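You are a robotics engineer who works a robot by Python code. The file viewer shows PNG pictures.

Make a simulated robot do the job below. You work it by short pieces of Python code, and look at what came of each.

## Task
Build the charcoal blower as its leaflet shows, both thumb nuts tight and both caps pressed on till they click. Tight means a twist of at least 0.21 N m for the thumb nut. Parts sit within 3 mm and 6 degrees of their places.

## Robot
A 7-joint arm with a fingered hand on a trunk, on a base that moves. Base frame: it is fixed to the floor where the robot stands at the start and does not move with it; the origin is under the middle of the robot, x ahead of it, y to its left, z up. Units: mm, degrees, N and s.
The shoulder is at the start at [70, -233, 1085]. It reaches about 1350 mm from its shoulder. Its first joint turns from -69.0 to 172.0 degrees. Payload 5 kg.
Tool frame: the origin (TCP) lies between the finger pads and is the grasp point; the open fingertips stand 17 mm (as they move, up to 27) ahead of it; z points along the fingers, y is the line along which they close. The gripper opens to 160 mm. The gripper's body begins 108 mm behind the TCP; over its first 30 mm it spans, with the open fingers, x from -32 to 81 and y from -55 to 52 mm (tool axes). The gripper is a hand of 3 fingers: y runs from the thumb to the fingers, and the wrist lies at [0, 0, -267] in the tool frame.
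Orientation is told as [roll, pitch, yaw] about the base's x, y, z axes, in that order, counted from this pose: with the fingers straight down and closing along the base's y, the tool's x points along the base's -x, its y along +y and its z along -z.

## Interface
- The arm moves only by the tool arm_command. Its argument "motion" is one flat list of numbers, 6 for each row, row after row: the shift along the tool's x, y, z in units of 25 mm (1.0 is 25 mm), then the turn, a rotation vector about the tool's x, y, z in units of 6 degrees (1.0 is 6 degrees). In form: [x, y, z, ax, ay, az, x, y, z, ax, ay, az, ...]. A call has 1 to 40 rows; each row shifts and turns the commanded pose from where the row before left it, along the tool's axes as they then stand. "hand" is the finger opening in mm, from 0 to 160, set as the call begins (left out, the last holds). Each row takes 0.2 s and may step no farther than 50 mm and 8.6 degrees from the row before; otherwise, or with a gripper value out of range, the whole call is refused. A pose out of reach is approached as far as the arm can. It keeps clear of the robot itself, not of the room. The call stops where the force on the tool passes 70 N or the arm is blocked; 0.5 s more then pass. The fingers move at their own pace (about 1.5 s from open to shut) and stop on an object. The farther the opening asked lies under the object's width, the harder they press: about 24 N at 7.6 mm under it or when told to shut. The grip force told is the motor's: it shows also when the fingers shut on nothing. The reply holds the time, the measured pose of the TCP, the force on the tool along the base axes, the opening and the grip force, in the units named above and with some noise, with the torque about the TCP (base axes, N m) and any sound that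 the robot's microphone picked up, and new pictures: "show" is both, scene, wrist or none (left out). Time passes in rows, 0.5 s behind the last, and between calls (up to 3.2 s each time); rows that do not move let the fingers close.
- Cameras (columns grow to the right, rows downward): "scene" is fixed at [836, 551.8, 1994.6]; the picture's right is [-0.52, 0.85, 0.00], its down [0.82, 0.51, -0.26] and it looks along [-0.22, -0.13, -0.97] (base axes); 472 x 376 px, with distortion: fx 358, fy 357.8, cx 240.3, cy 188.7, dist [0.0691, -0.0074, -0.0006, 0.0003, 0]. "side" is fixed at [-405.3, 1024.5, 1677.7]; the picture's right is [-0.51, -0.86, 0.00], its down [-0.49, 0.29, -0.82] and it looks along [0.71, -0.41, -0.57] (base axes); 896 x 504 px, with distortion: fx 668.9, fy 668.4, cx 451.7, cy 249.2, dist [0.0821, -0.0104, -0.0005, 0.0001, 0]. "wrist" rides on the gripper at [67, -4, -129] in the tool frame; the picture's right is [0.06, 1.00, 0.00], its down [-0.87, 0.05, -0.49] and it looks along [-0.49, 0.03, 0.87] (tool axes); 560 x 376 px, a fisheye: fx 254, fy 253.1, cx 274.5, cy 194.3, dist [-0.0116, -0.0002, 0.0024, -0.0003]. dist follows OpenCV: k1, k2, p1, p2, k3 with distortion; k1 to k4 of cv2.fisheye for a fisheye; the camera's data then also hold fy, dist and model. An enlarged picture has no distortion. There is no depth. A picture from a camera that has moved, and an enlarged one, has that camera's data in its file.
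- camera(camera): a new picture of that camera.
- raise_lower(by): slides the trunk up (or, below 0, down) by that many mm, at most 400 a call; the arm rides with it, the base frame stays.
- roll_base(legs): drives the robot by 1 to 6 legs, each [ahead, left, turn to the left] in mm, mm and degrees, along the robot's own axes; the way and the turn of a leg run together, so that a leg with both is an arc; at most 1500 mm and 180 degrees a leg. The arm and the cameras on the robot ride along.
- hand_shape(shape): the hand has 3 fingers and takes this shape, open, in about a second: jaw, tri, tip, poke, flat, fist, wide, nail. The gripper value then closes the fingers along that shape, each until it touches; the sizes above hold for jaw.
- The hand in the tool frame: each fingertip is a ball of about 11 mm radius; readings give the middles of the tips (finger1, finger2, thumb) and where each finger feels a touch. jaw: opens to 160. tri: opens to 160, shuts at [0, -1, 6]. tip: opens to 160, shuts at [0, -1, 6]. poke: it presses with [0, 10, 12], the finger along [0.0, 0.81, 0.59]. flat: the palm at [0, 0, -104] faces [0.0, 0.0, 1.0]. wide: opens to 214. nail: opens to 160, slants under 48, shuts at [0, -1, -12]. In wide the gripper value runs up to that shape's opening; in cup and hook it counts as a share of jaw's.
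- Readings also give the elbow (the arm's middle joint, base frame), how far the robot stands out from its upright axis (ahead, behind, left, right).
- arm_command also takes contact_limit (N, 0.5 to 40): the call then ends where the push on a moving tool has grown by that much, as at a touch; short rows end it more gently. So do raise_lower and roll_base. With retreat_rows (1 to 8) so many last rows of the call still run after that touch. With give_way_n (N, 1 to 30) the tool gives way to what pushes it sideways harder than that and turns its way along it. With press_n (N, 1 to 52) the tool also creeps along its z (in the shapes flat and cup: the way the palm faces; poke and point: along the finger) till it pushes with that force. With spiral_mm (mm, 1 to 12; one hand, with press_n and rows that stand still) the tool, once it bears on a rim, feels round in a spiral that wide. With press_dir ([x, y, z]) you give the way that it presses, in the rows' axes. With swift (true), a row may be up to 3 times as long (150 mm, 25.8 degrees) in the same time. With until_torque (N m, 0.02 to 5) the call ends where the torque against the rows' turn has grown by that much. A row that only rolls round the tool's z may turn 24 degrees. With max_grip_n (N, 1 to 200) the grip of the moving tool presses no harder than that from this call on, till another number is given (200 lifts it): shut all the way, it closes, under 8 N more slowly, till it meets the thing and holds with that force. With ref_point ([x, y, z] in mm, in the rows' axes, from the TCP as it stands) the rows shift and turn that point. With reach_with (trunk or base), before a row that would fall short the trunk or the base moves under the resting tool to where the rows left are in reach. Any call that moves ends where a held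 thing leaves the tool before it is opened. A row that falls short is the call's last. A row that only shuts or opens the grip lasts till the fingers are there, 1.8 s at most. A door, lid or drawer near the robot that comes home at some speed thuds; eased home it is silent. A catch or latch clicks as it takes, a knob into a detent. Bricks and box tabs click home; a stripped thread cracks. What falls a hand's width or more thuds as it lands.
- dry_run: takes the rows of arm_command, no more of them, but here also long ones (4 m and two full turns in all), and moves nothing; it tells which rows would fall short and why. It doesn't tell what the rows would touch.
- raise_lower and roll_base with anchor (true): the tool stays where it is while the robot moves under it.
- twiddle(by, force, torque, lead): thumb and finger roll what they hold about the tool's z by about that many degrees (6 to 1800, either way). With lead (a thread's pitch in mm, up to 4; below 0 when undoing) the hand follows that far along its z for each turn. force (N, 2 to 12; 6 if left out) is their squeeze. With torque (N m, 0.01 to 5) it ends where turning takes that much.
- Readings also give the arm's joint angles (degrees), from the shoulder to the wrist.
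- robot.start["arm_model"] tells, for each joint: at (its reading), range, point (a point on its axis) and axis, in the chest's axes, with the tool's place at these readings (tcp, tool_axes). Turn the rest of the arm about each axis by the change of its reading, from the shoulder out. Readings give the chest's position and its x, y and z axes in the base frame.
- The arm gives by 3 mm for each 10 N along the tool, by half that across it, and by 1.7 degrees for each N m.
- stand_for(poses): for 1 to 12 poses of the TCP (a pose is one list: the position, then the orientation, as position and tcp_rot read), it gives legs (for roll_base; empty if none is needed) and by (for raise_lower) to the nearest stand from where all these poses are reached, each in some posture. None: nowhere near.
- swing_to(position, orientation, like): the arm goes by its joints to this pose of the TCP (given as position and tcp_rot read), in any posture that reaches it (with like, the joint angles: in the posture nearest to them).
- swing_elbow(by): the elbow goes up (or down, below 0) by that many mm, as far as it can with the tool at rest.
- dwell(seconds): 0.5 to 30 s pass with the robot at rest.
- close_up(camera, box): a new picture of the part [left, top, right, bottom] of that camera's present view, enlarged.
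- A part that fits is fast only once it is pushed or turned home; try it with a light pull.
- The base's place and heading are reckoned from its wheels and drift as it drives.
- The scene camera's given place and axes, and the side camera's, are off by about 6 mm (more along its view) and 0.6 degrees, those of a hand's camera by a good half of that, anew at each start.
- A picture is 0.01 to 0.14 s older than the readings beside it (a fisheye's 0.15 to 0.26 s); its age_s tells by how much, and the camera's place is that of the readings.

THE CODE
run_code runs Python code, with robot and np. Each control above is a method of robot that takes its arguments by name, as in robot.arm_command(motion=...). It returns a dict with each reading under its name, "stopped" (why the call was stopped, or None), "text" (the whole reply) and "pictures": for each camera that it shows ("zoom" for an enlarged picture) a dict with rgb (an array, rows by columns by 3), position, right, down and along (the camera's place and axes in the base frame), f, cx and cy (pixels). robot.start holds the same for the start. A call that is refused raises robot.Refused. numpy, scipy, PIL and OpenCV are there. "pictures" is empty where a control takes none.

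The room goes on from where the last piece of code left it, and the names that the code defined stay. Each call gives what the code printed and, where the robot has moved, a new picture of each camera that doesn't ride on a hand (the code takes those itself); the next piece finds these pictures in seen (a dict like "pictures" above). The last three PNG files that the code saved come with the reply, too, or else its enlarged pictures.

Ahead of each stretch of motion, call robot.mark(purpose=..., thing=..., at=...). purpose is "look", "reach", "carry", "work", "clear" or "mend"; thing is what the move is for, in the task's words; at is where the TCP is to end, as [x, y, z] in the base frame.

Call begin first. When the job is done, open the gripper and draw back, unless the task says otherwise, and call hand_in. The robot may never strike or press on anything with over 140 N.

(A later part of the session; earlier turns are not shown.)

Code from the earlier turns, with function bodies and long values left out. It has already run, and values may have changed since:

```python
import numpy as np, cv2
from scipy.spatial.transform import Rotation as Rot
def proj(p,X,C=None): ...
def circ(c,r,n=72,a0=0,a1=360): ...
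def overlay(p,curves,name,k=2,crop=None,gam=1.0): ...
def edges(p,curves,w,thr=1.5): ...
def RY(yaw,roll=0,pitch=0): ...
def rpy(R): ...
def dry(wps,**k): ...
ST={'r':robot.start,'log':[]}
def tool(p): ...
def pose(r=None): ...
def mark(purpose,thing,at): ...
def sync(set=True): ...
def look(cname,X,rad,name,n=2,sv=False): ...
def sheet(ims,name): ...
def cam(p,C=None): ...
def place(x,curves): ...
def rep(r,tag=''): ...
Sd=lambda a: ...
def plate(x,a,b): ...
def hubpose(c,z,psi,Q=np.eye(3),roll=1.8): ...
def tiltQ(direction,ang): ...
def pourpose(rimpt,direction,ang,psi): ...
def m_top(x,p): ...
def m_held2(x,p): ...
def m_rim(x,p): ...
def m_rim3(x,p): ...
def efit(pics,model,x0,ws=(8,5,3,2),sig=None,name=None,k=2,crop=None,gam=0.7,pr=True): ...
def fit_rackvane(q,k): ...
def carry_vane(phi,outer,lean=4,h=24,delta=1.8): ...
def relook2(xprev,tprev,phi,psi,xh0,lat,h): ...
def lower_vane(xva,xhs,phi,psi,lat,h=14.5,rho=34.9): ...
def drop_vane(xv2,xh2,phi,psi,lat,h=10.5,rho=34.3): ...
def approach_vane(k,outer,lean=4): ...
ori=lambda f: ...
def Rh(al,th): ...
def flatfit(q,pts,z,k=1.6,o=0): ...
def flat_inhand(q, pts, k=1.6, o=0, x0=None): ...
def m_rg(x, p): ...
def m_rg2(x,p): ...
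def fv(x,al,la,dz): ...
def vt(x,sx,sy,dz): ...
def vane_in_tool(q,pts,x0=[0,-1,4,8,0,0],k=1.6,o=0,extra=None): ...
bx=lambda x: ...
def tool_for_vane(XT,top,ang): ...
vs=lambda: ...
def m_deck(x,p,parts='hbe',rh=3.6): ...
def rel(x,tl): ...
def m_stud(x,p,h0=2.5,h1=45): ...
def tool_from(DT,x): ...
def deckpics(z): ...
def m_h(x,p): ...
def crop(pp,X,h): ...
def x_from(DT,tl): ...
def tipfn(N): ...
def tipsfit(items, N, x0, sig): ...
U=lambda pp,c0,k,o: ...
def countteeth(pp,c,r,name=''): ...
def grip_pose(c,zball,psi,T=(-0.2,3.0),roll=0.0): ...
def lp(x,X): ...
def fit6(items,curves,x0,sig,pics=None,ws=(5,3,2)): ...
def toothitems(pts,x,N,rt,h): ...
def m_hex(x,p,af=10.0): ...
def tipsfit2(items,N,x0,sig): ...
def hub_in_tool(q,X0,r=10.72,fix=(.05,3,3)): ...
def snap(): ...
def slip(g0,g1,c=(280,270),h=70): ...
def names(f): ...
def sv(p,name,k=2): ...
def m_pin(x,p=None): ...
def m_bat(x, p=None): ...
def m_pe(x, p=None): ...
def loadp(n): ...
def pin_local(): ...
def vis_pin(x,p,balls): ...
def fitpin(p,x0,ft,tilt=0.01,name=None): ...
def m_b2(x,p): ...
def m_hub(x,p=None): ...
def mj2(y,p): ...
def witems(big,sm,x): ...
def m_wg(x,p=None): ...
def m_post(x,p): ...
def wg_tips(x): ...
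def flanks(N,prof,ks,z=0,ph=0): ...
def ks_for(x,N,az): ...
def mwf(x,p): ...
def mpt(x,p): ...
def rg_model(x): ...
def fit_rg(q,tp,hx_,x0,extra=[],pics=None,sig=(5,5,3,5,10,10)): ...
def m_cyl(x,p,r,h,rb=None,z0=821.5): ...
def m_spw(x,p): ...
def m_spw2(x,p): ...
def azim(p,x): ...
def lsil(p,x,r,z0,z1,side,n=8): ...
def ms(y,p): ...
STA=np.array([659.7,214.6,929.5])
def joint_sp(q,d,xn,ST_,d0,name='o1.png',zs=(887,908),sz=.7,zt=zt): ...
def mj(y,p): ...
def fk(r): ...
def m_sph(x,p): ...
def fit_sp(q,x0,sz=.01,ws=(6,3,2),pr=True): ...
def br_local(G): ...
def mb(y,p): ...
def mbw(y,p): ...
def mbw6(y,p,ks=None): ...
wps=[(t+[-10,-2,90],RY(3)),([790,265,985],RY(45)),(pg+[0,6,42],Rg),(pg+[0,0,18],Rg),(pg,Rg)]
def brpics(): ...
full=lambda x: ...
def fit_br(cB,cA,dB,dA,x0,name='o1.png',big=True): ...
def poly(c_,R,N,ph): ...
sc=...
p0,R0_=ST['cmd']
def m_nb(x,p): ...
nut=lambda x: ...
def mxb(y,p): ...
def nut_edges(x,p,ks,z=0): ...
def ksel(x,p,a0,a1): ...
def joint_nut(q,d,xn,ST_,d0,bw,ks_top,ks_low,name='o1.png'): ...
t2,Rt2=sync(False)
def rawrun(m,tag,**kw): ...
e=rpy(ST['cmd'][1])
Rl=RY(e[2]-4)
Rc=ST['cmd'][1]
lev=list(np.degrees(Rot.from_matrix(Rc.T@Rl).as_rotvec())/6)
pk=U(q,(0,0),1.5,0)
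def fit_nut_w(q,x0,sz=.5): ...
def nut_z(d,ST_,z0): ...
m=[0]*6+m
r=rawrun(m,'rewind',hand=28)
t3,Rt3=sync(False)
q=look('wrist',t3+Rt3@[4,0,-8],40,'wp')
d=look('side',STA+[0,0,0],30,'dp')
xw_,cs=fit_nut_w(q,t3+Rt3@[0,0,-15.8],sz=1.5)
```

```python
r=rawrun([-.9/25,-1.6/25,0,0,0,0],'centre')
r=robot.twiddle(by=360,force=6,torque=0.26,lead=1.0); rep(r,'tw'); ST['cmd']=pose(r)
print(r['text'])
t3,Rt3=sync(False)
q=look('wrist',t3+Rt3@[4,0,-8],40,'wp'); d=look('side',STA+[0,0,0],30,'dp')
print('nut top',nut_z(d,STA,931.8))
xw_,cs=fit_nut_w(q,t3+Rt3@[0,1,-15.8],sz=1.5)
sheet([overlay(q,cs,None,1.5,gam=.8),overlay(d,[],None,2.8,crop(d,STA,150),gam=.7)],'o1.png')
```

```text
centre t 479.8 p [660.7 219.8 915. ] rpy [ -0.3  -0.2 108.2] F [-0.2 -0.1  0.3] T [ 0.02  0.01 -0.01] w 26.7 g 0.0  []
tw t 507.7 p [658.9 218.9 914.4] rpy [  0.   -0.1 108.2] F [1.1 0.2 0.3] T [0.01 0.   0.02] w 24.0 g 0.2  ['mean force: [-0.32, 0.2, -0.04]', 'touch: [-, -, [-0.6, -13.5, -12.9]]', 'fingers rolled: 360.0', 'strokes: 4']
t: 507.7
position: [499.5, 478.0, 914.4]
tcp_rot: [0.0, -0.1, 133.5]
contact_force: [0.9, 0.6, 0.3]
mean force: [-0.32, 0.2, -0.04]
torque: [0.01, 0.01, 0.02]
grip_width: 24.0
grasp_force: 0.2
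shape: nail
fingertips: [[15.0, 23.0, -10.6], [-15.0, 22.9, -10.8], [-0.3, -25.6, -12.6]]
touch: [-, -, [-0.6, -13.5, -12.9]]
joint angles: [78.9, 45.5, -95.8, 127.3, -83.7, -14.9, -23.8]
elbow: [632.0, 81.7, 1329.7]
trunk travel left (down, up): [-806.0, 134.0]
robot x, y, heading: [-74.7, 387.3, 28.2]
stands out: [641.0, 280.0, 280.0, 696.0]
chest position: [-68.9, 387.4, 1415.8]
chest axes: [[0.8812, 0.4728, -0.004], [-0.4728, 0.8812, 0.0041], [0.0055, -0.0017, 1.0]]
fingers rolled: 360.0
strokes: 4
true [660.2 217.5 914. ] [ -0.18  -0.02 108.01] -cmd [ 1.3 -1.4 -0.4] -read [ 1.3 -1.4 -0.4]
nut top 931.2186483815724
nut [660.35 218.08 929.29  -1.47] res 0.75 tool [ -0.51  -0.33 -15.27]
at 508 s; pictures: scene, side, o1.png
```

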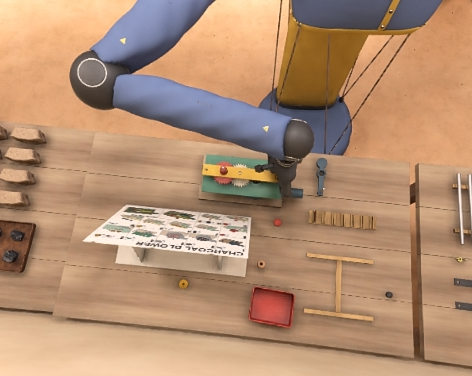

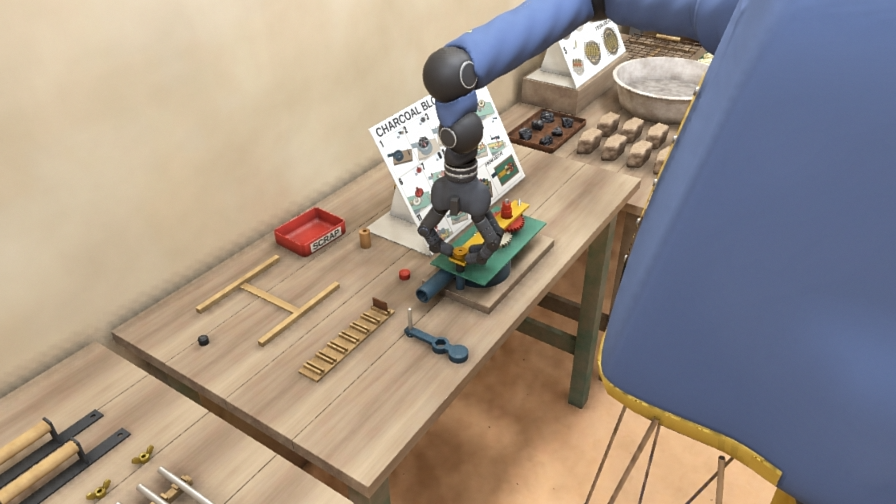

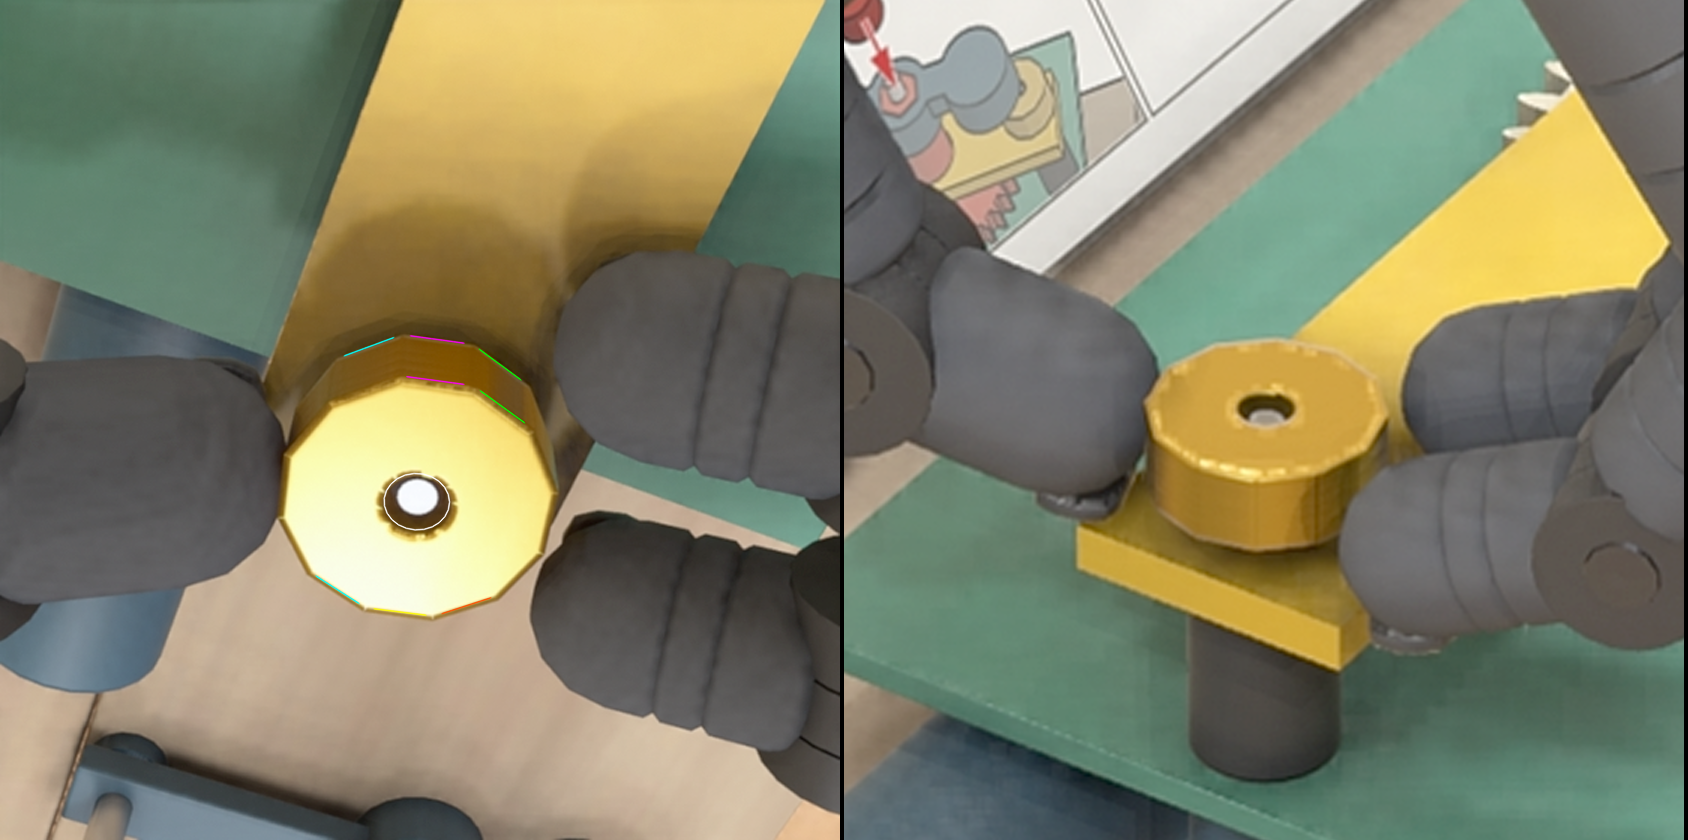

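```python
def turn(total,step=24,ramp=True):
    s=np.sign(total);a=abs(total);L=[]
    if ramp and step>14: L.append(12);a-=12
    last=min(8,a) if ramp and step>14 else 0;a-=last
    n=int(np.ceil(a/step)) if a>0 else 0
    L+=[a/n]*n if n else []
    if last: L.append(last)
    m=[]
    for x_ in L: m+=[0,0,0,0,0,s*x_/6]
    return m
m=[-.3/25,-.9/25,0,0,0,0]+[0]*12+turn(186)
r=rawrun(m,'screw2',hand=0,max_grip_n=12,until_torque=0.12,ref_point=[0,.6,-12.])
print(r['fingertips'],r['joint angles'])
t3,Rt3=sync(False)
q=look('wrist',t3+Rt3@[4,0,-8],40,'wp'); d=look('side',STA+[0,0,0],30,'dp')
print('nut top',nut_z(d,STA,930.6))
xw_,cs=fit_nut_w(q,t3+Rt3@[0,1,-15],sz=1.5)
sheet([overlay(q,cs,None,1.5,gam=.8),overlay(d,[],None,2.8,crop(d,STA,150),gam=.7)],'o1.png')
```

```text
screw2 t 511.4 p [661.4 218.3 914.8] rpy [  0.3  -0.1 -78.3] F [ 1.3  2.  -0.7] T [-0.06 -0.01  0.02] w 13.2 g 12.2  ['touch: [[8.6, 10.0, -12.2], [-9.3, 9.5, -11.7], [0.6, -12.0, -12.9]]']
[[14.0, 14.9, -11.8], [-15.0, 15.1, -12.3], [0.3, -21.9, -12.5]] [91.1, 43.1, -112.3, 127.8, -72.5, -12.8, 163.9]
true [660.2 217.3 913.9] [  0.19  -0.15 -78.22] -cmd [-1.2 -0.9 -0.9] -read [-1.2 -0.9 -0.9]
nut top 930.6752890734205
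nut [660.58 218.07 930.07  -1.38] res 0.85 tool [  0.59   0.59 -16.18]
at 511 s; pictures: scene, side, o1.png
```

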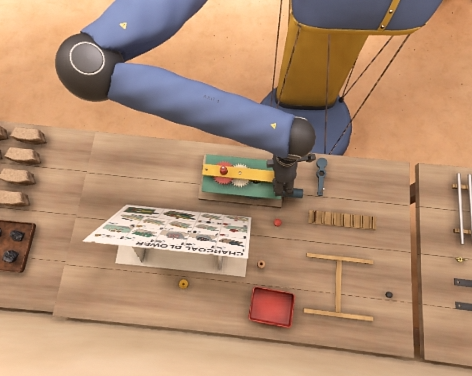

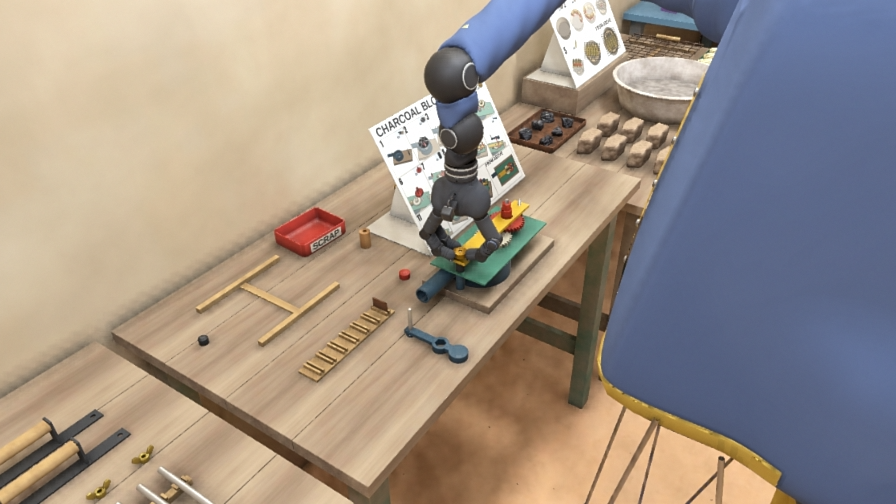

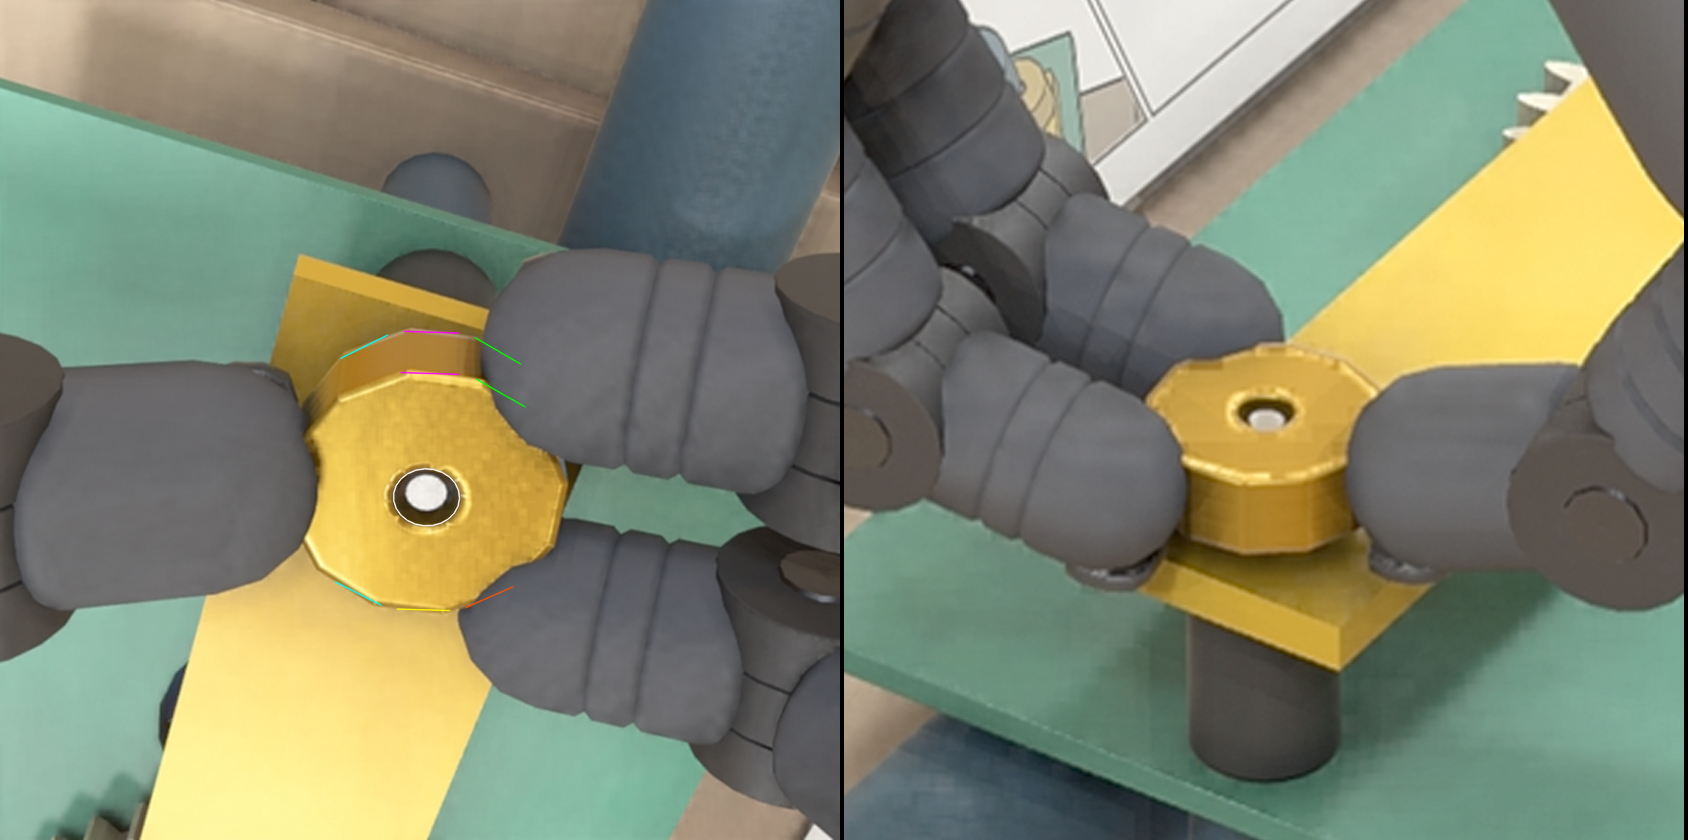

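```python
r=rawrun([0]*6+turn(-318),'rewind',hand=27,ref_point=[0,.6,-12.])
assert not r['stopped']
r=rawrun([0]*12+turn(318),'screw3',hand=0,max_grip_n=12,until_torque=0.12,ref_point=[0,.6,-12.])
print(r['fingertips'],r['joint angles'])
t3,Rt3=sync(False)
q=look('wrist',t3+Rt3@[4,0,-8],40,'wp'); d=look('side',STA+[0,0,0],30,'dp')
print('nut top',nut_z(d,STA,929.8))
xw_,cs=fit_nut_w(q,t3+Rt3@[0,1,-15],sz=1.5)
sheet([overlay(q,cs,None,1.5,gam=.8),overlay(d,[],None,2.8,crop(d,STA,150),gam=.7)],'o1.png')
```

```text
rewind t 516.2 p [661.  218.7 915.2] rpy [   0.     0.1 -119.9] F [-0.2  0.1 -0.7] T [-0.01 -0.02 -0.01] w 27.4 g 0.0  []
screw3 t 520.7 p [661.3 218.1 914.8] rpy [  0.    0.3 -77.9] F [-0.2  0.1  0. ] T [ 0.01 -0.03  0.01] w 12.9 g 11.6  ['touch: [[9.3, 10.0, -12.1], [-9.9, 9.2, -12.2], [0.5, -12.2, -12.6]]']
[[14.8, 16.1, -12.0], [-15.5, 15.4, -12.0], [-0.4, -21.0, -13.1]] [91.3, 43.4, -112.0, 128.0, -72.5, -12.2, 163.5]
true [658.  218.7 914.3] [ -0.1    0.16 -78.02] -cmd [-3.3  0.6 -0.5] -read [-3.3  0.6 -0.5]
nut top 929.9596101945642
nut [658.52 220.   930.2    6.81] res 0.45 tool [  1.19   0.74 -15.89]
at 521 s; pictures: scene, side, o1.png
```

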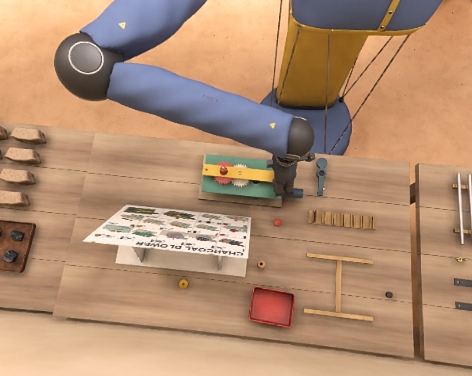

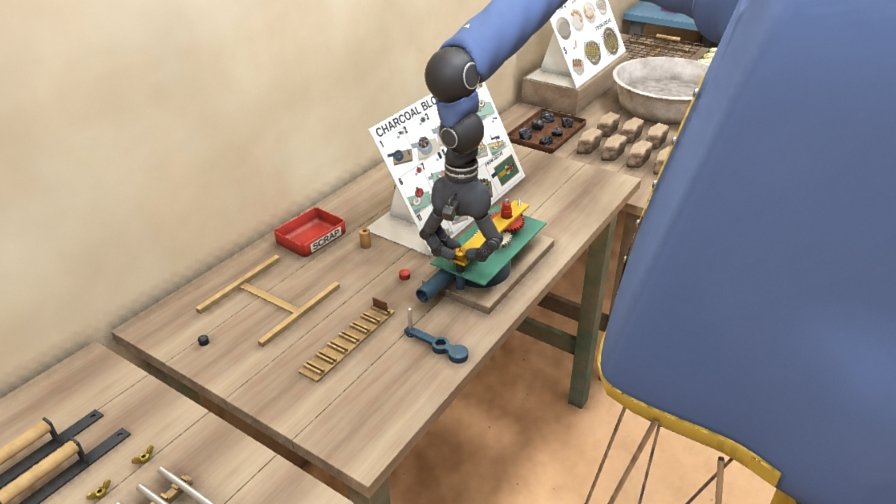

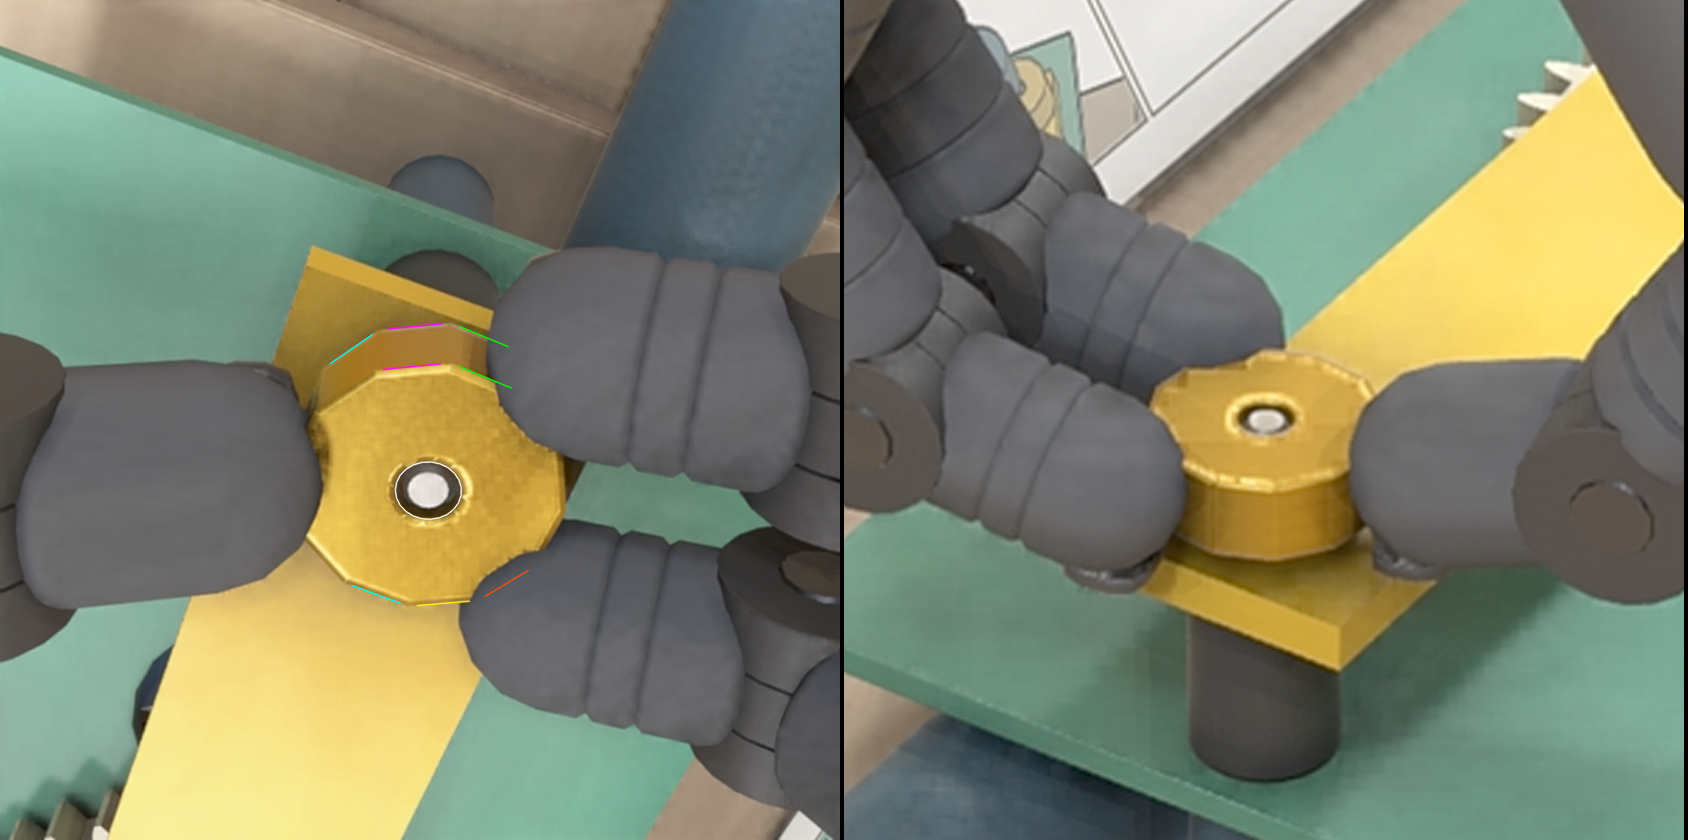

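```python
import inspect
for r_ in ST['log'][-14:]:
    p_,R_=pose(r_);print(r_['t'],p_.round(1),rpy(R_).round(1),r_['grip_width'],r_['grasp_force'],np.round(r_['torque'],3),r_['stopped'],np.round(r_.get('joint_angles',r_.get('joint angles')),0))
print(ST['r']['text'])
print(fk(ST['r']).round(0))
```

```text
453.6 [659.1 105.4 898.5] [ 0.3 -0.4 89.9] 39.5 0.1 [0.03 0.   0.  ] None [  98.   54. -123.  128.  -66.  -12.  -18.]
458.1 [888.4 602.2 841.9] [ 0.  -0.1 93.5] 40.1 0.0 [-0.01 -0.02 -0.02] None [  88.   -2. -116.   71.  -65.    6.  -16.]
460.2 [890.8 600.3 818.6] [ 0.  -0.1 93.5] 40.3 0.2 [0. 0. 0.] None [  87.   -2. -116.   70.  -64.    5.  -16.]
461.5 [890.7 600.5 818.6] [ 0.  -0.1 93.5] 18.9 9.3 [ 0.01 -0.02 -0.01] None [  87.   -2. -116.   70.  -64.    5.  -16.]
462.3 [888.8 598.6 828.2] [ 0.  -0.2 93.5] 16.5 9.3 [ 0.    0.02 -0.01] None [  87.   -2. -116.   70.  -64.    6.  -16.]
467.8 [658.9 216.  932.9] [   1.2    0.2 -120.1] 16.6 8.7 [-0.02 -0.01  0.  ] None [ 104.   39. -127.  130.  -62.  -10. -152.]
470.4 [659.5 218.5 916.1] [   1.     0.2 -120.2] 17.4 8.7 [-0.03  0.    0.  ] stopped in row 10: the force on the tool changed by as much as was asked; the commanded pose now lies on the row's line, as far along as the tool got [ 102.   38. -127.  129.  -62.  -11. -152.]
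475.5 [659.3 217.7 915.7] [  0.2  -0.1 -72.2] 15.8 9.0 [-0.01 -0.04  0.03] None [  85.   45. -104.  128.  -79.  -14.  157.]
479.2 [658.9 218.8 916. ] [ -0.2  -0.2 108.3] 26.7 0.1 [ 0.02 -0.01  0.01] None [  96.   42. -119.  128.  -68.  -12.  -22.]
479.8 [660.7 219.8 915. ] [ -0.3  -0.2 108.2] 26.7 0.0 [ 0.01  0.02 -0.01] None [  96.   42. -118.  128.  -68.  -12.  -22.]
507.7 [658.9 218.9 914.4] [  0.   -0.1 108.2] 24.0 0.2 [0.01 0.01 0.02] None [ 79.  46. -96. 127. -84. -15. -24.]
511.4 [661.4 218.3 914.8] [  0.3  -0.1 -78.3] 13.2 12.2 [-0.05 -0.03  0.02] None [  91.   43. -112.  128.  -72.  -13.  164.]
516.2 [661.  218.7 915.2] [   0.     0.1 -119.9] 27.4 0.0 [ 0.   -0.02 -0.01] None [ 102.   39. -127.  128.  -61.  -11. -153.]
520.7 [661.3 218.1 914.8] [  0.    0.3 -77.9] 12.9 11.6 [ 0.02 -0.02  0.01] None [  91.   43. -112.  128.  -72.  -12.  164.]
t: 520.7
position: [502.0, 478.3, 914.8]
tcp_rot: [0.0, 0.3, -52.6]
contact_force: [-0.2, 0.0, 0.0]
torque: [0.02, -0.02, 0.01]
grip_width: 12.9
grasp_force: 11.6
shape: nail
fingertips: [[14.8, 16.1, -12.0], [-15.5, 15.4, -12.0], [-0.4, -21.0, -13.1]]
touch: [[9.3, 10.0, -12.1], [-9.9, 9.2, -12.2], [0.5, -12.2, -12.6]]
joint angles: [91.3, 43.4, -112.0, 128.0, -72.5, -12.2, 163.5]
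elbow: [645.9, 105.6, 1411.2]
joints allow a turn about the tool's z of: [10.0, -340.0]
trunk travel left (down, up): [-806.0, 134.0]
robot x, y, heading: [-74.7, 387.3, 28.2]
stands out: [634.0, 280.0, 280.0, 691.0]
chest position: [-69.2, 386.0, 1414.1]
chest axes: [[0.8811, 0.4728, -0.0042], [-0.4728, 0.8812, 0.0041], [0.0056, -0.0016, 1.0]]
[[ 177.  240. 1415.]
 [ 182.  152. 1414.]
 [ 310.   43. 1417.]
 [ 632. -186. 1410.]
 [ 674.  217. 1278.]
 [ 655.  219. 1186.]
 [ 655.  219. 1131.]
 [ 655.  219.  919.]]
at 521 s; pictures: none, as the robot has not moved
```

```python
mark('work','thumb nut',[660,218.5,914.5])
r=rawrun([0]*6+turn(-315),'rewind',hand=27,ref_point=[0,.6,-12.])
r=rawrun([0]*12+turn(315),'turn',hand=0,max_grip_n=12,until_torque=0.12,ref_point=[0,.6,-12.])
print(r['text'])
```

```text
rewind t 525.4 p [659.1 218.6 915.8] rpy [  -0.1    0.3 -122.8] F [-0.7 -0.5  0.2] T [ 0.   -0.02  0.  ] w 27.0 g 0.1  []
turn t 529.9 p [659.7 218.9 914.2] rpy [  0.    0.3 -77.9] F [ 0.1  1.5 -0.3] T [-0.01 -0.02  0.05] w 12.8 g 12.1  ['touch: [[9.0, 10.2, -12.2], [-9.9, 9.1, -12.4], [1.6, -12.0, -13.1]]']
t: 529.9
position: [500.2, 478.3, 914.2]
tcp_rot: [0.0, 0.3, -52.6]
contact_force: [-0.6, 1.4, -0.3]
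torque: [0.0, -0.02, 0.05]
grip_width: 12.8
grasp_force: 12.1
shape: nail
fingertips: [[14.7, 14.8, -12.2], [-15.3, 14.9, -12.0], [-0.3, -21.9, -13.4]]
touch: [[9.0, 10.2, -12.2], [-9.9, 9.1, -12.4], [1.6, -12.0, -13.1]]
joint angles: [91.7, 43.3, -112.2, 128.1, -72.4, -12.0, 163.6]
elbow: [643.3, 104.1, 1408.8]
joints allow a turn about the tool's z of: [10.0, -340.0]
trunk travel left (down, up): [-806.0, 134.0]
robot x, y, heading: [-74.7, 387.4, 28.2]
stands out: [634.0, 280.0, 280.0, 691.0]
chest position: [-68.6, 387.0, 1412.0]
chest axes: [[0.8811, 0.4728, -0.0042], [-0.4728, 0.8812, 0.004], [0.0056, -0.0015, 1.0]]
at 530 s; pictures: scene, side
```

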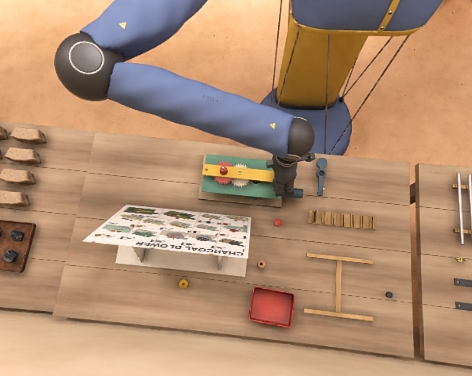

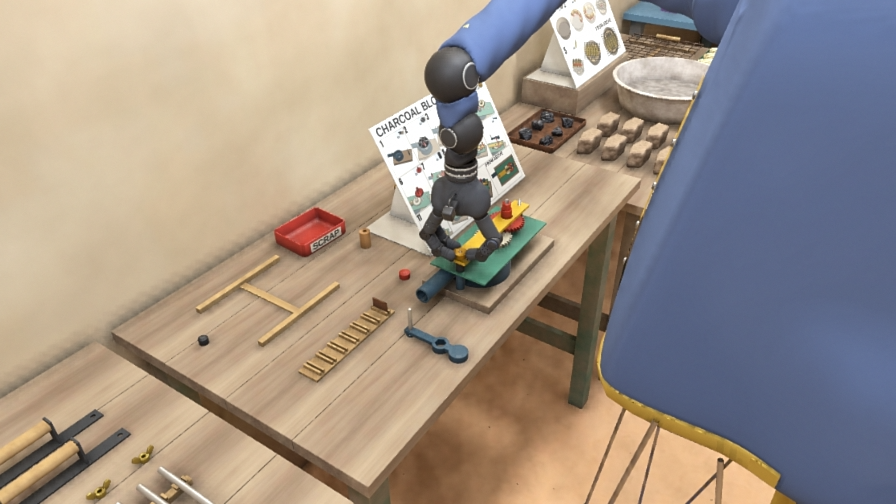

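```python
d=look('side',np.array([STA[0],STA[1],922.]),45,'a.png',2)
print(nut_z(d,STA,929.5))
q=look('wrist',np.array([STA[0],STA[1]+3,922.]),45,'b.png',1)
```

```text
929.0781350692739
at 530 s; pictures: 1510_zoom.png, 1511_zoom.png, 1513_zoom.png
```

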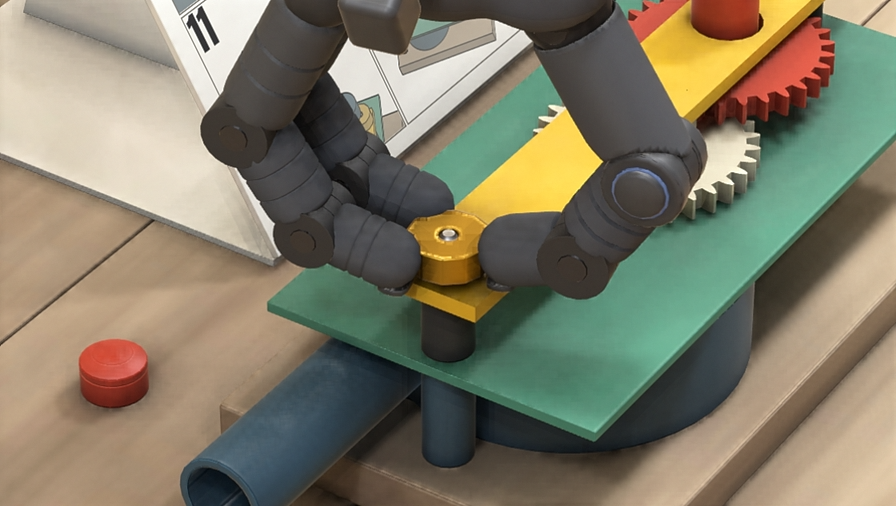

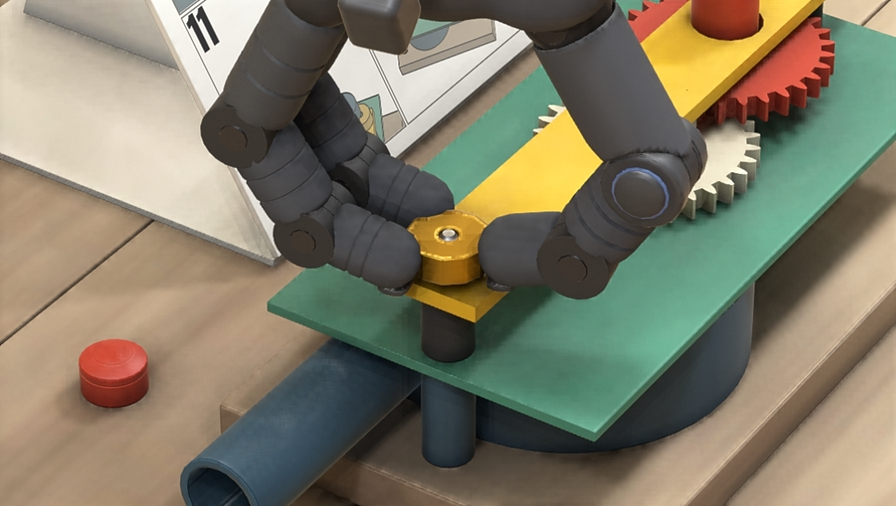

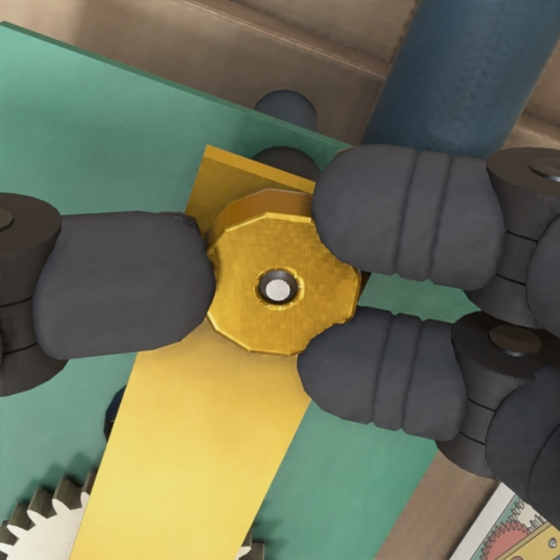

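```python
r=rawrun([0]*6+turn(-120),'rewind',hand=27,ref_point=[0,.6,-12.])
m=[0]*18+[0,0,0,0,0,4/6]*28
r=rawrun(m,'tighten',hand=0,max_grip_n=200,until_torque=0.25,ref_point=[0,.6,-12.])
print(r['text'])
```

```text
rewind t 532.7 p [661.2 217.7 915.6] rpy [ 0.  -0.4 42.2] F [-0.5  0.1 -1. ] T [-0.    0.02 -0.02] w 27.1 g 0.0  []
tighten t 541.0 p [659.  219.3 914.8] rpy [  0.2  -0.1 -69.6] F [-3.9  4.4 -1.3] T [-0.05 -0.03  0.16] w 13.3 g 23.9  ['touch: [[9.4, 9.0, -12.2], [-8.8, 11.1, -12.0], [-0.4, -12.0, -13.6]]']
t: 541.0
position: [499.4, 478.4, 914.8]
tcp_rot: [0.2, -0.1, -44.3]
contact_force: [-5.4, 2.3, -1.3]
torque: [-0.03, -0.05, 0.16]
grip_width: 13.3
grasp_force: 23.9
shape: nail
fingertips: [[15.1, 13.8, -12.2], [-14.7, 17.1, -13.1], [0.6, -19.4, -13.6]]
touch: [[9.4, 9.0, -12.2], [-8.8, 11.1, -12.0], [-0.4, -12.0, -13.6]]
joint angles: [91.9, 43.0, -112.7, 128.1, -72.2, -12.3, 155.6]
elbow: [646.0, 108.7, 1414.5]
joints allow a turn about the tool's z of: [10.0, -330.0]
trunk travel left (down, up): [-806.0, 134.0]
robot x, y, heading: [-74.7, 387.4, 28.2]
stands out: [636.0, 280.0, 280.0, 688.0]
chest position: [-71.7, 386.5, 1413.5]
chest axes: [[0.8811, 0.4728, -0.0039], [-0.4728, 0.8811, 0.0036], [0.0051, -0.0013, 1.0]]
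at 541 s; pictures: scene, side
```

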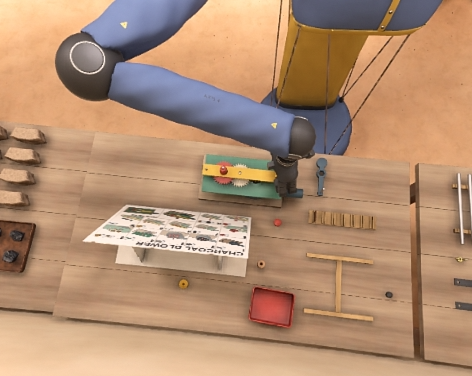

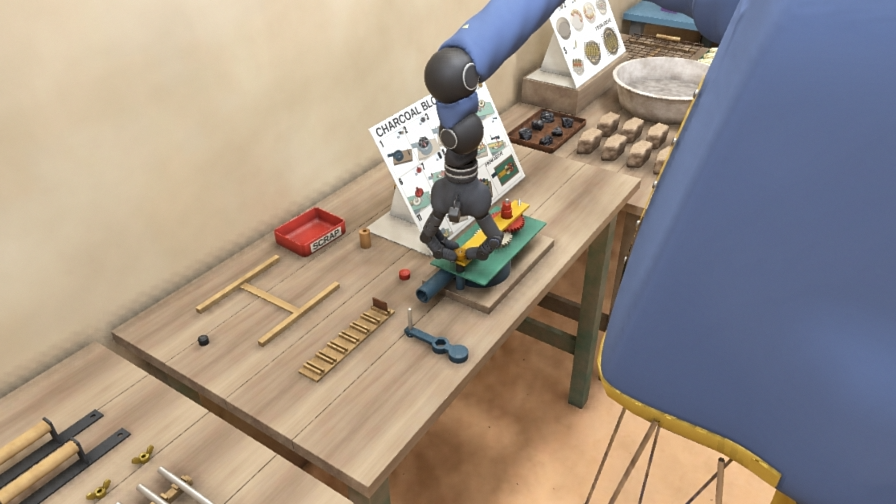

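```python
d=look('side',np.array([STA[0],STA[1],922.]),45,'a.png',1)
print(nut_z(d,STA,929.0))
q2=look('wrist',np.array([STA[0],STA[1]+3,922.]),45,'b.png',1)
```

```text
928.780477099017
at 541 s; pictures: 1517_zoom.png, 1519_zoom.png
```

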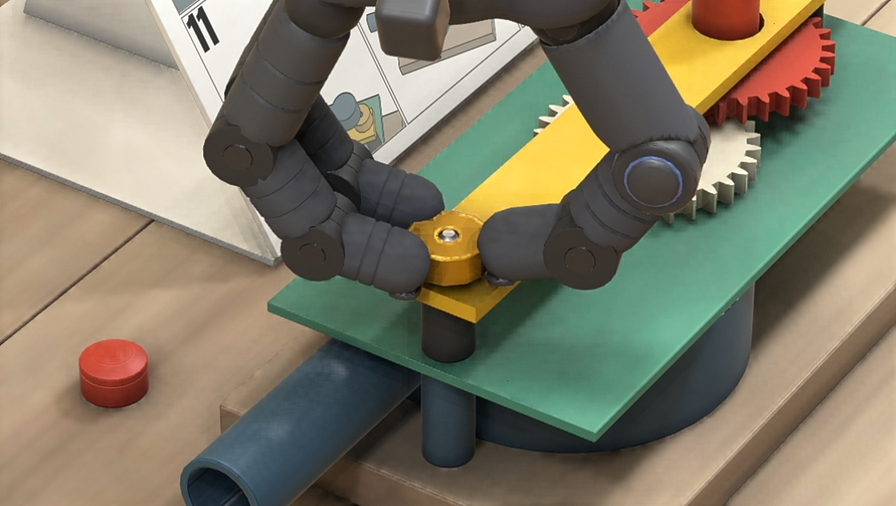

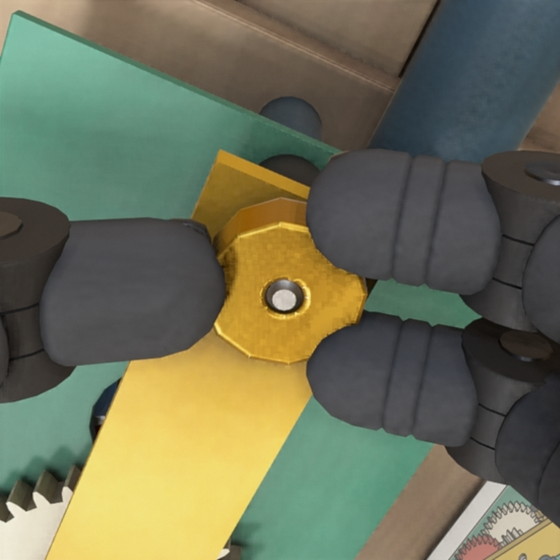

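```python
r=rawrun([0]*6+turn(-180),'rewind',hand=27,ref_point=[0,.6,-12.])
m=[0]*18+[0,0,0,0,0,6/6]*29
r=rawrun(m,'tighten',hand=0,max_grip_n=200,until_torque=0.26,ref_point=[0,.6,-12.])
print(r['text'])
```

```text
rewind t 545.3 p [662.5 219.1 916.7] rpy [ -0.3  -0.2 110.4] F [-0.9  1.   0.3] T [ 0.04 -0.03  0.  ] w 27.0 g 0.1  []
tighten t 549.0 p [661.2 218.5 914.1] rpy [ 0.1 -0.5 83.9] F [-0.5 -0.6  1.2] T [-0.02  0.04  0.11] w 13.2 g 24.2 STOP stopped in row 9: the torque grew by the amount asked; the commanded pose is now the measured one ['touch: [[9.0, 9.7, -11.9], [-10.1, 9.5, -12.1], [0.9, -12.2, -13.4]]']
t: 549.0
position: [501.8, 478.6, 914.1]
tcp_rot: [0.1, -0.5, 109.2]
contact_force: [-0.2, -0.8, 1.2]
torque: [-0.04, 0.03, 0.11]
grip_width: 13.2
grasp_force: 24.2
shape: nail
fingertips: [[14.9, 13.6, -12.3], [-14.9, 16.5, -11.9], [0.2, -19.3, -14.0]]
touch: [[9.0, 9.7, -11.9], [-10.1, 9.5, -12.1], [0.9, -12.2, -13.4]]
joint angles: [96.6, 41.9, -118.6, 128.2, -67.5, -10.9, 1.9]
elbow: [647.5, 113.9, 1441.0]
joints allow a turn about the tool's z of: [170.0, -170.0]
trunk travel left (down, up): [-801.0, 139.0]
robot x, y, heading: [-74.7, 387.4, 28.2]
stands out: [640.0, 280.0, 280.0, 684.0]
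chest position: [-69.8, 386.6, 1410.0]
chest axes: [[0.8811, 0.4728, -0.0041], [-0.4728, 0.8811, 0.0041], [0.0056, -0.0017, 1.0]]
stopped in row 9: the torque grew by the amount asked; the commanded pose is now the measured one
at 549 s; pictures: scene, side
```

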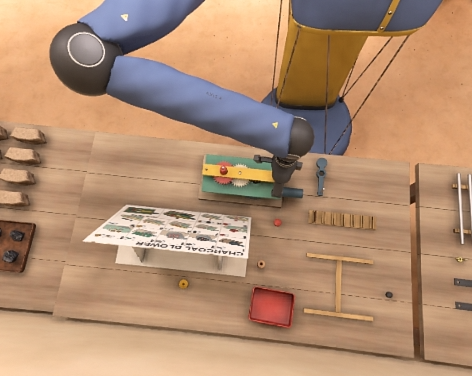

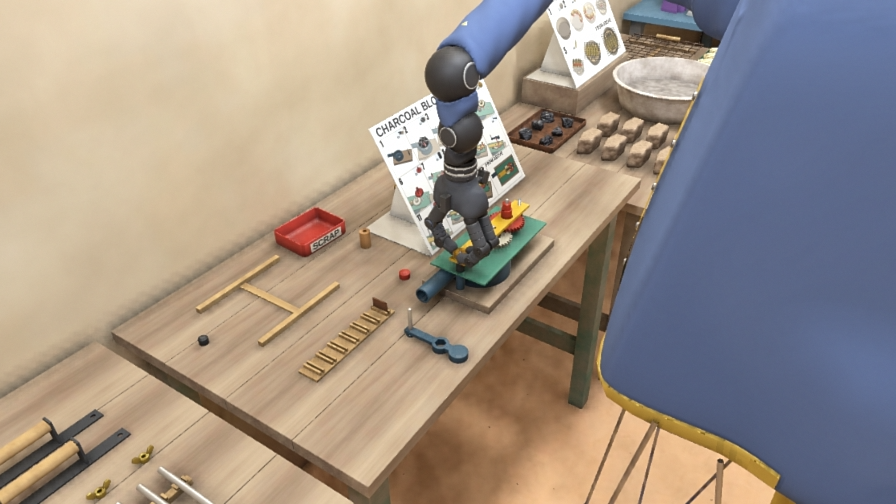

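```python
r=rawrun([0,0,0,0,0,1.5/6]*4+[0]*18,'hold',until_torque=0.2,ref_point=[0,.6,-12.])
print(r['text'])
```

```text
hold t 551.3 p [661.3 218.3 914.2] rpy [ 0.1 -0.1 78.2] F [ 0.6 -3.1  1.3] T [-0.    0.01  0.32] w 13.2 g 24.0  ['mean force: [1.44, -2.12, 1.4]', 'touch: [[8.9, 10.3, -11.9], [-11.3, 10.0, -11.9], [1.2, -12.4, -12.2]]']
t: 551.3
position: [501.9, 478.5, 914.2]
tcp_rot: [0.1, -0.1, 103.5]
contact_force: [1.9, -2.5, 1.3]
mean force: [1.44, -2.12, 1.4]
torque: [-0.01, 0.01, 0.32]
grip_width: 13.2
grasp_force: 24.0
shape: nail
fingertips: [[14.9, 13.6, -12.3], [-14.9, 16.5, -11.9], [0.2, -19.3, -14.0]]
touch: [[8.9, 10.3, -11.9], [-11.3, 10.0, -11.9], [1.2, -12.4, -12.2]]
joint angles: [96.2, 41.9, -118.1, 128.1, -68.0, -10.9, 7.8]
elbow: [647.8, 117.8, 1445.3]
joints allow a turn about the tool's z of: [160.0, -180.0]
trunk travel left (down, up): [-801.0, 139.0]
robot x, y, heading: [-74.7, 387.3, 28.2]
stands out: [640.0, 280.0, 280.0, 684.0]
chest position: [-69.7, 386.4, 1410.0]
chest axes: [[0.8812, 0.4727, -0.0041], [-0.4727, 0.8812, 0.0042], [0.0056, -0.0018, 1.0]]
at 551 s; pictures: scene, side
```

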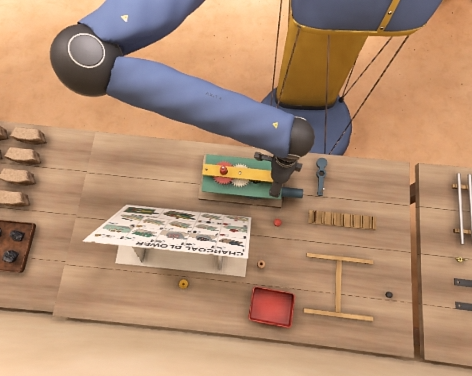

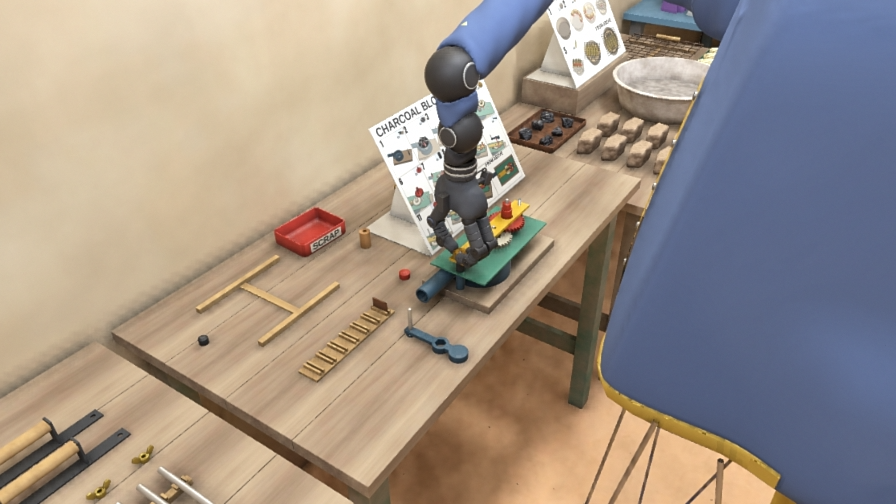

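```python
for i,r_ in enumerate(ST['log']):
    p_,R_=pose(r_)
    if p_[0]>960 and p_[1]<300:
        print(i,r_['t'],p_.round(1),rpy(R_).round(1),r_['grip_width'],np.round(r_.get('joint_angles',r_.get('joint angles')),0),fk(r_)[3].round(0),fk(r_)[4].round(0))
print(fk(ST['r']).round(0))
N2=np.array([1015.1,-51.0,836.1])
s_=look('scene',N2,60,'a.png',2)
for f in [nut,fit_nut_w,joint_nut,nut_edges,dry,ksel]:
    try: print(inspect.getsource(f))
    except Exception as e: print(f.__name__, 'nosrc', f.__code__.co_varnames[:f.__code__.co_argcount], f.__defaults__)
```

```text
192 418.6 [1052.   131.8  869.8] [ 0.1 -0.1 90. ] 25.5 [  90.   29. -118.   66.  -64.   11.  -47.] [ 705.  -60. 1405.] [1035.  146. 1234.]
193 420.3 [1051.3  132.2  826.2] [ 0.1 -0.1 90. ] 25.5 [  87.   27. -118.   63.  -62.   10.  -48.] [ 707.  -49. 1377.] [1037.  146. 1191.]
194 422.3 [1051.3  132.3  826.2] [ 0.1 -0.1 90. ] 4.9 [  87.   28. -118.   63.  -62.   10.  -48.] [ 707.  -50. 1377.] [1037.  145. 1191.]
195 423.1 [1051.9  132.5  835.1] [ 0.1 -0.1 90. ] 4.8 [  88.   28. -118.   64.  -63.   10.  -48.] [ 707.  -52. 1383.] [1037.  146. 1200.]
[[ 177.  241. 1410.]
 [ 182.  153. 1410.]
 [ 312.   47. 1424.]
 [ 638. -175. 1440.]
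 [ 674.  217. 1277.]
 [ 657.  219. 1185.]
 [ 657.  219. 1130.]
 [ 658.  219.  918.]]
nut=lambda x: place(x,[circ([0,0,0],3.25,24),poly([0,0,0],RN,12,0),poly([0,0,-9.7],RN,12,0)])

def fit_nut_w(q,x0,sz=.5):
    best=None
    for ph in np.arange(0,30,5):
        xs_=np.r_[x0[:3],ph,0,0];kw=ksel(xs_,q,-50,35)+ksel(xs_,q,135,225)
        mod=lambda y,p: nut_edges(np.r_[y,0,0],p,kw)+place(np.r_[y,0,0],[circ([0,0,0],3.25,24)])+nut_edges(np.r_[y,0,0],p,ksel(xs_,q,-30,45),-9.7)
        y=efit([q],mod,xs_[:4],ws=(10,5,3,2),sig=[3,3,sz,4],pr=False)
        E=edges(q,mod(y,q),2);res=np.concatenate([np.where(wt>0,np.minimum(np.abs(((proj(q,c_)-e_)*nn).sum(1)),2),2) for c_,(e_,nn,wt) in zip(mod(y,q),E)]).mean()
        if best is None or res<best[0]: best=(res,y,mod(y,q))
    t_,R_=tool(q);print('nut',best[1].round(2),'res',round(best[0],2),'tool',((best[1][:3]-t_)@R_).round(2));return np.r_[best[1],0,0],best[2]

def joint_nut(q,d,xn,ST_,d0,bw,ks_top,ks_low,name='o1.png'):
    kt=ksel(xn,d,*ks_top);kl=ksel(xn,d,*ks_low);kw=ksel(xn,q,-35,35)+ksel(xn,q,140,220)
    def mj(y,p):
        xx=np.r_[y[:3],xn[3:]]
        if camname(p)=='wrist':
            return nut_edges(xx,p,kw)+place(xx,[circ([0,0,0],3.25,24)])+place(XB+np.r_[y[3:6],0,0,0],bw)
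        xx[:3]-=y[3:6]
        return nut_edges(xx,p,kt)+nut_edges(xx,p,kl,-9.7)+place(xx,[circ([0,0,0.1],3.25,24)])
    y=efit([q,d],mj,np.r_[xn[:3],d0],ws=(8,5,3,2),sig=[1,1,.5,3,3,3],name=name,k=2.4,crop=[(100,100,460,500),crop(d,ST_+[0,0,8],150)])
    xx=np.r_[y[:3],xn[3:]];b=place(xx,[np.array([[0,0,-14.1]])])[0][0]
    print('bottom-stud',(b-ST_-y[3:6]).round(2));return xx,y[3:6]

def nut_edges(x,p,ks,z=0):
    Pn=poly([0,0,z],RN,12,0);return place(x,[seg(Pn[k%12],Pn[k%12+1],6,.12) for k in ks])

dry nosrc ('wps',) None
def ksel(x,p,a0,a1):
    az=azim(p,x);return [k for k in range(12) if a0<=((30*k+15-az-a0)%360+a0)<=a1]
at 551 s; pictures: 1525_zoom.png, 1526_zoom.png
```

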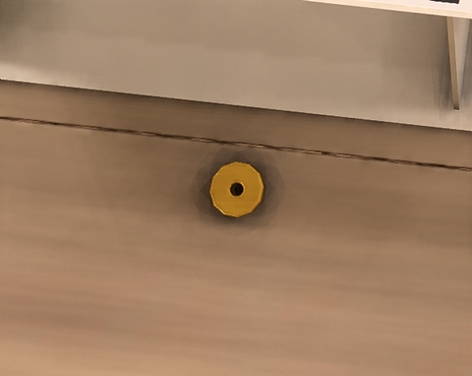

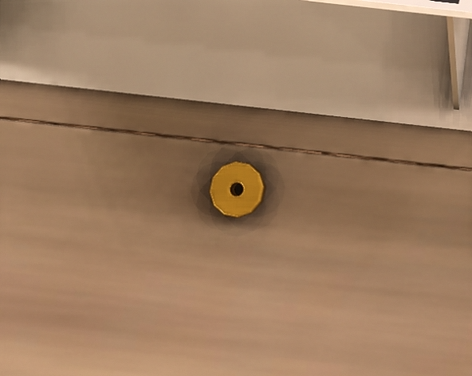

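```python
sc=cam('scene');sd=cam('side')
LF=[np.linspace([781,140,822],[932,140,1087],10),np.linspace([932,140,1087],[932,-270,1087],10),np.linspace([932,-270,1087],[781,-270,822],10),np.linspace([973,140,824],[973,-270,824],10)]
overlay(sc,LF,'a.png',4,(60,170,280,310))
overlay(sd,LF,'b.png',3,(340,60,560,280))
p0=ST['cmd'][0]
wps=[(p0+[0,0,45],RY(80)),(np.array([880,40,1150.]),RY(150)),(np.array([1022,-45,1150.]),RY(176)),(np.array([1016,-47,842.]),RY(176))]
print(dry(wps))
```

```text
Traceback (most recent call last):
  File "code263", line 1, in <module>
    sc=cam('scene');sd=cam('side')
  File "code31", line 11, in cam
    C=C or CAL;nm=camname(p);c=C[nm];pos,R=cam0(p)
                  ~~~~~~~^^^
TypeError: string indices must be integers, not 'str'
at 551 s; pictures: none, as the robot has not moved
```

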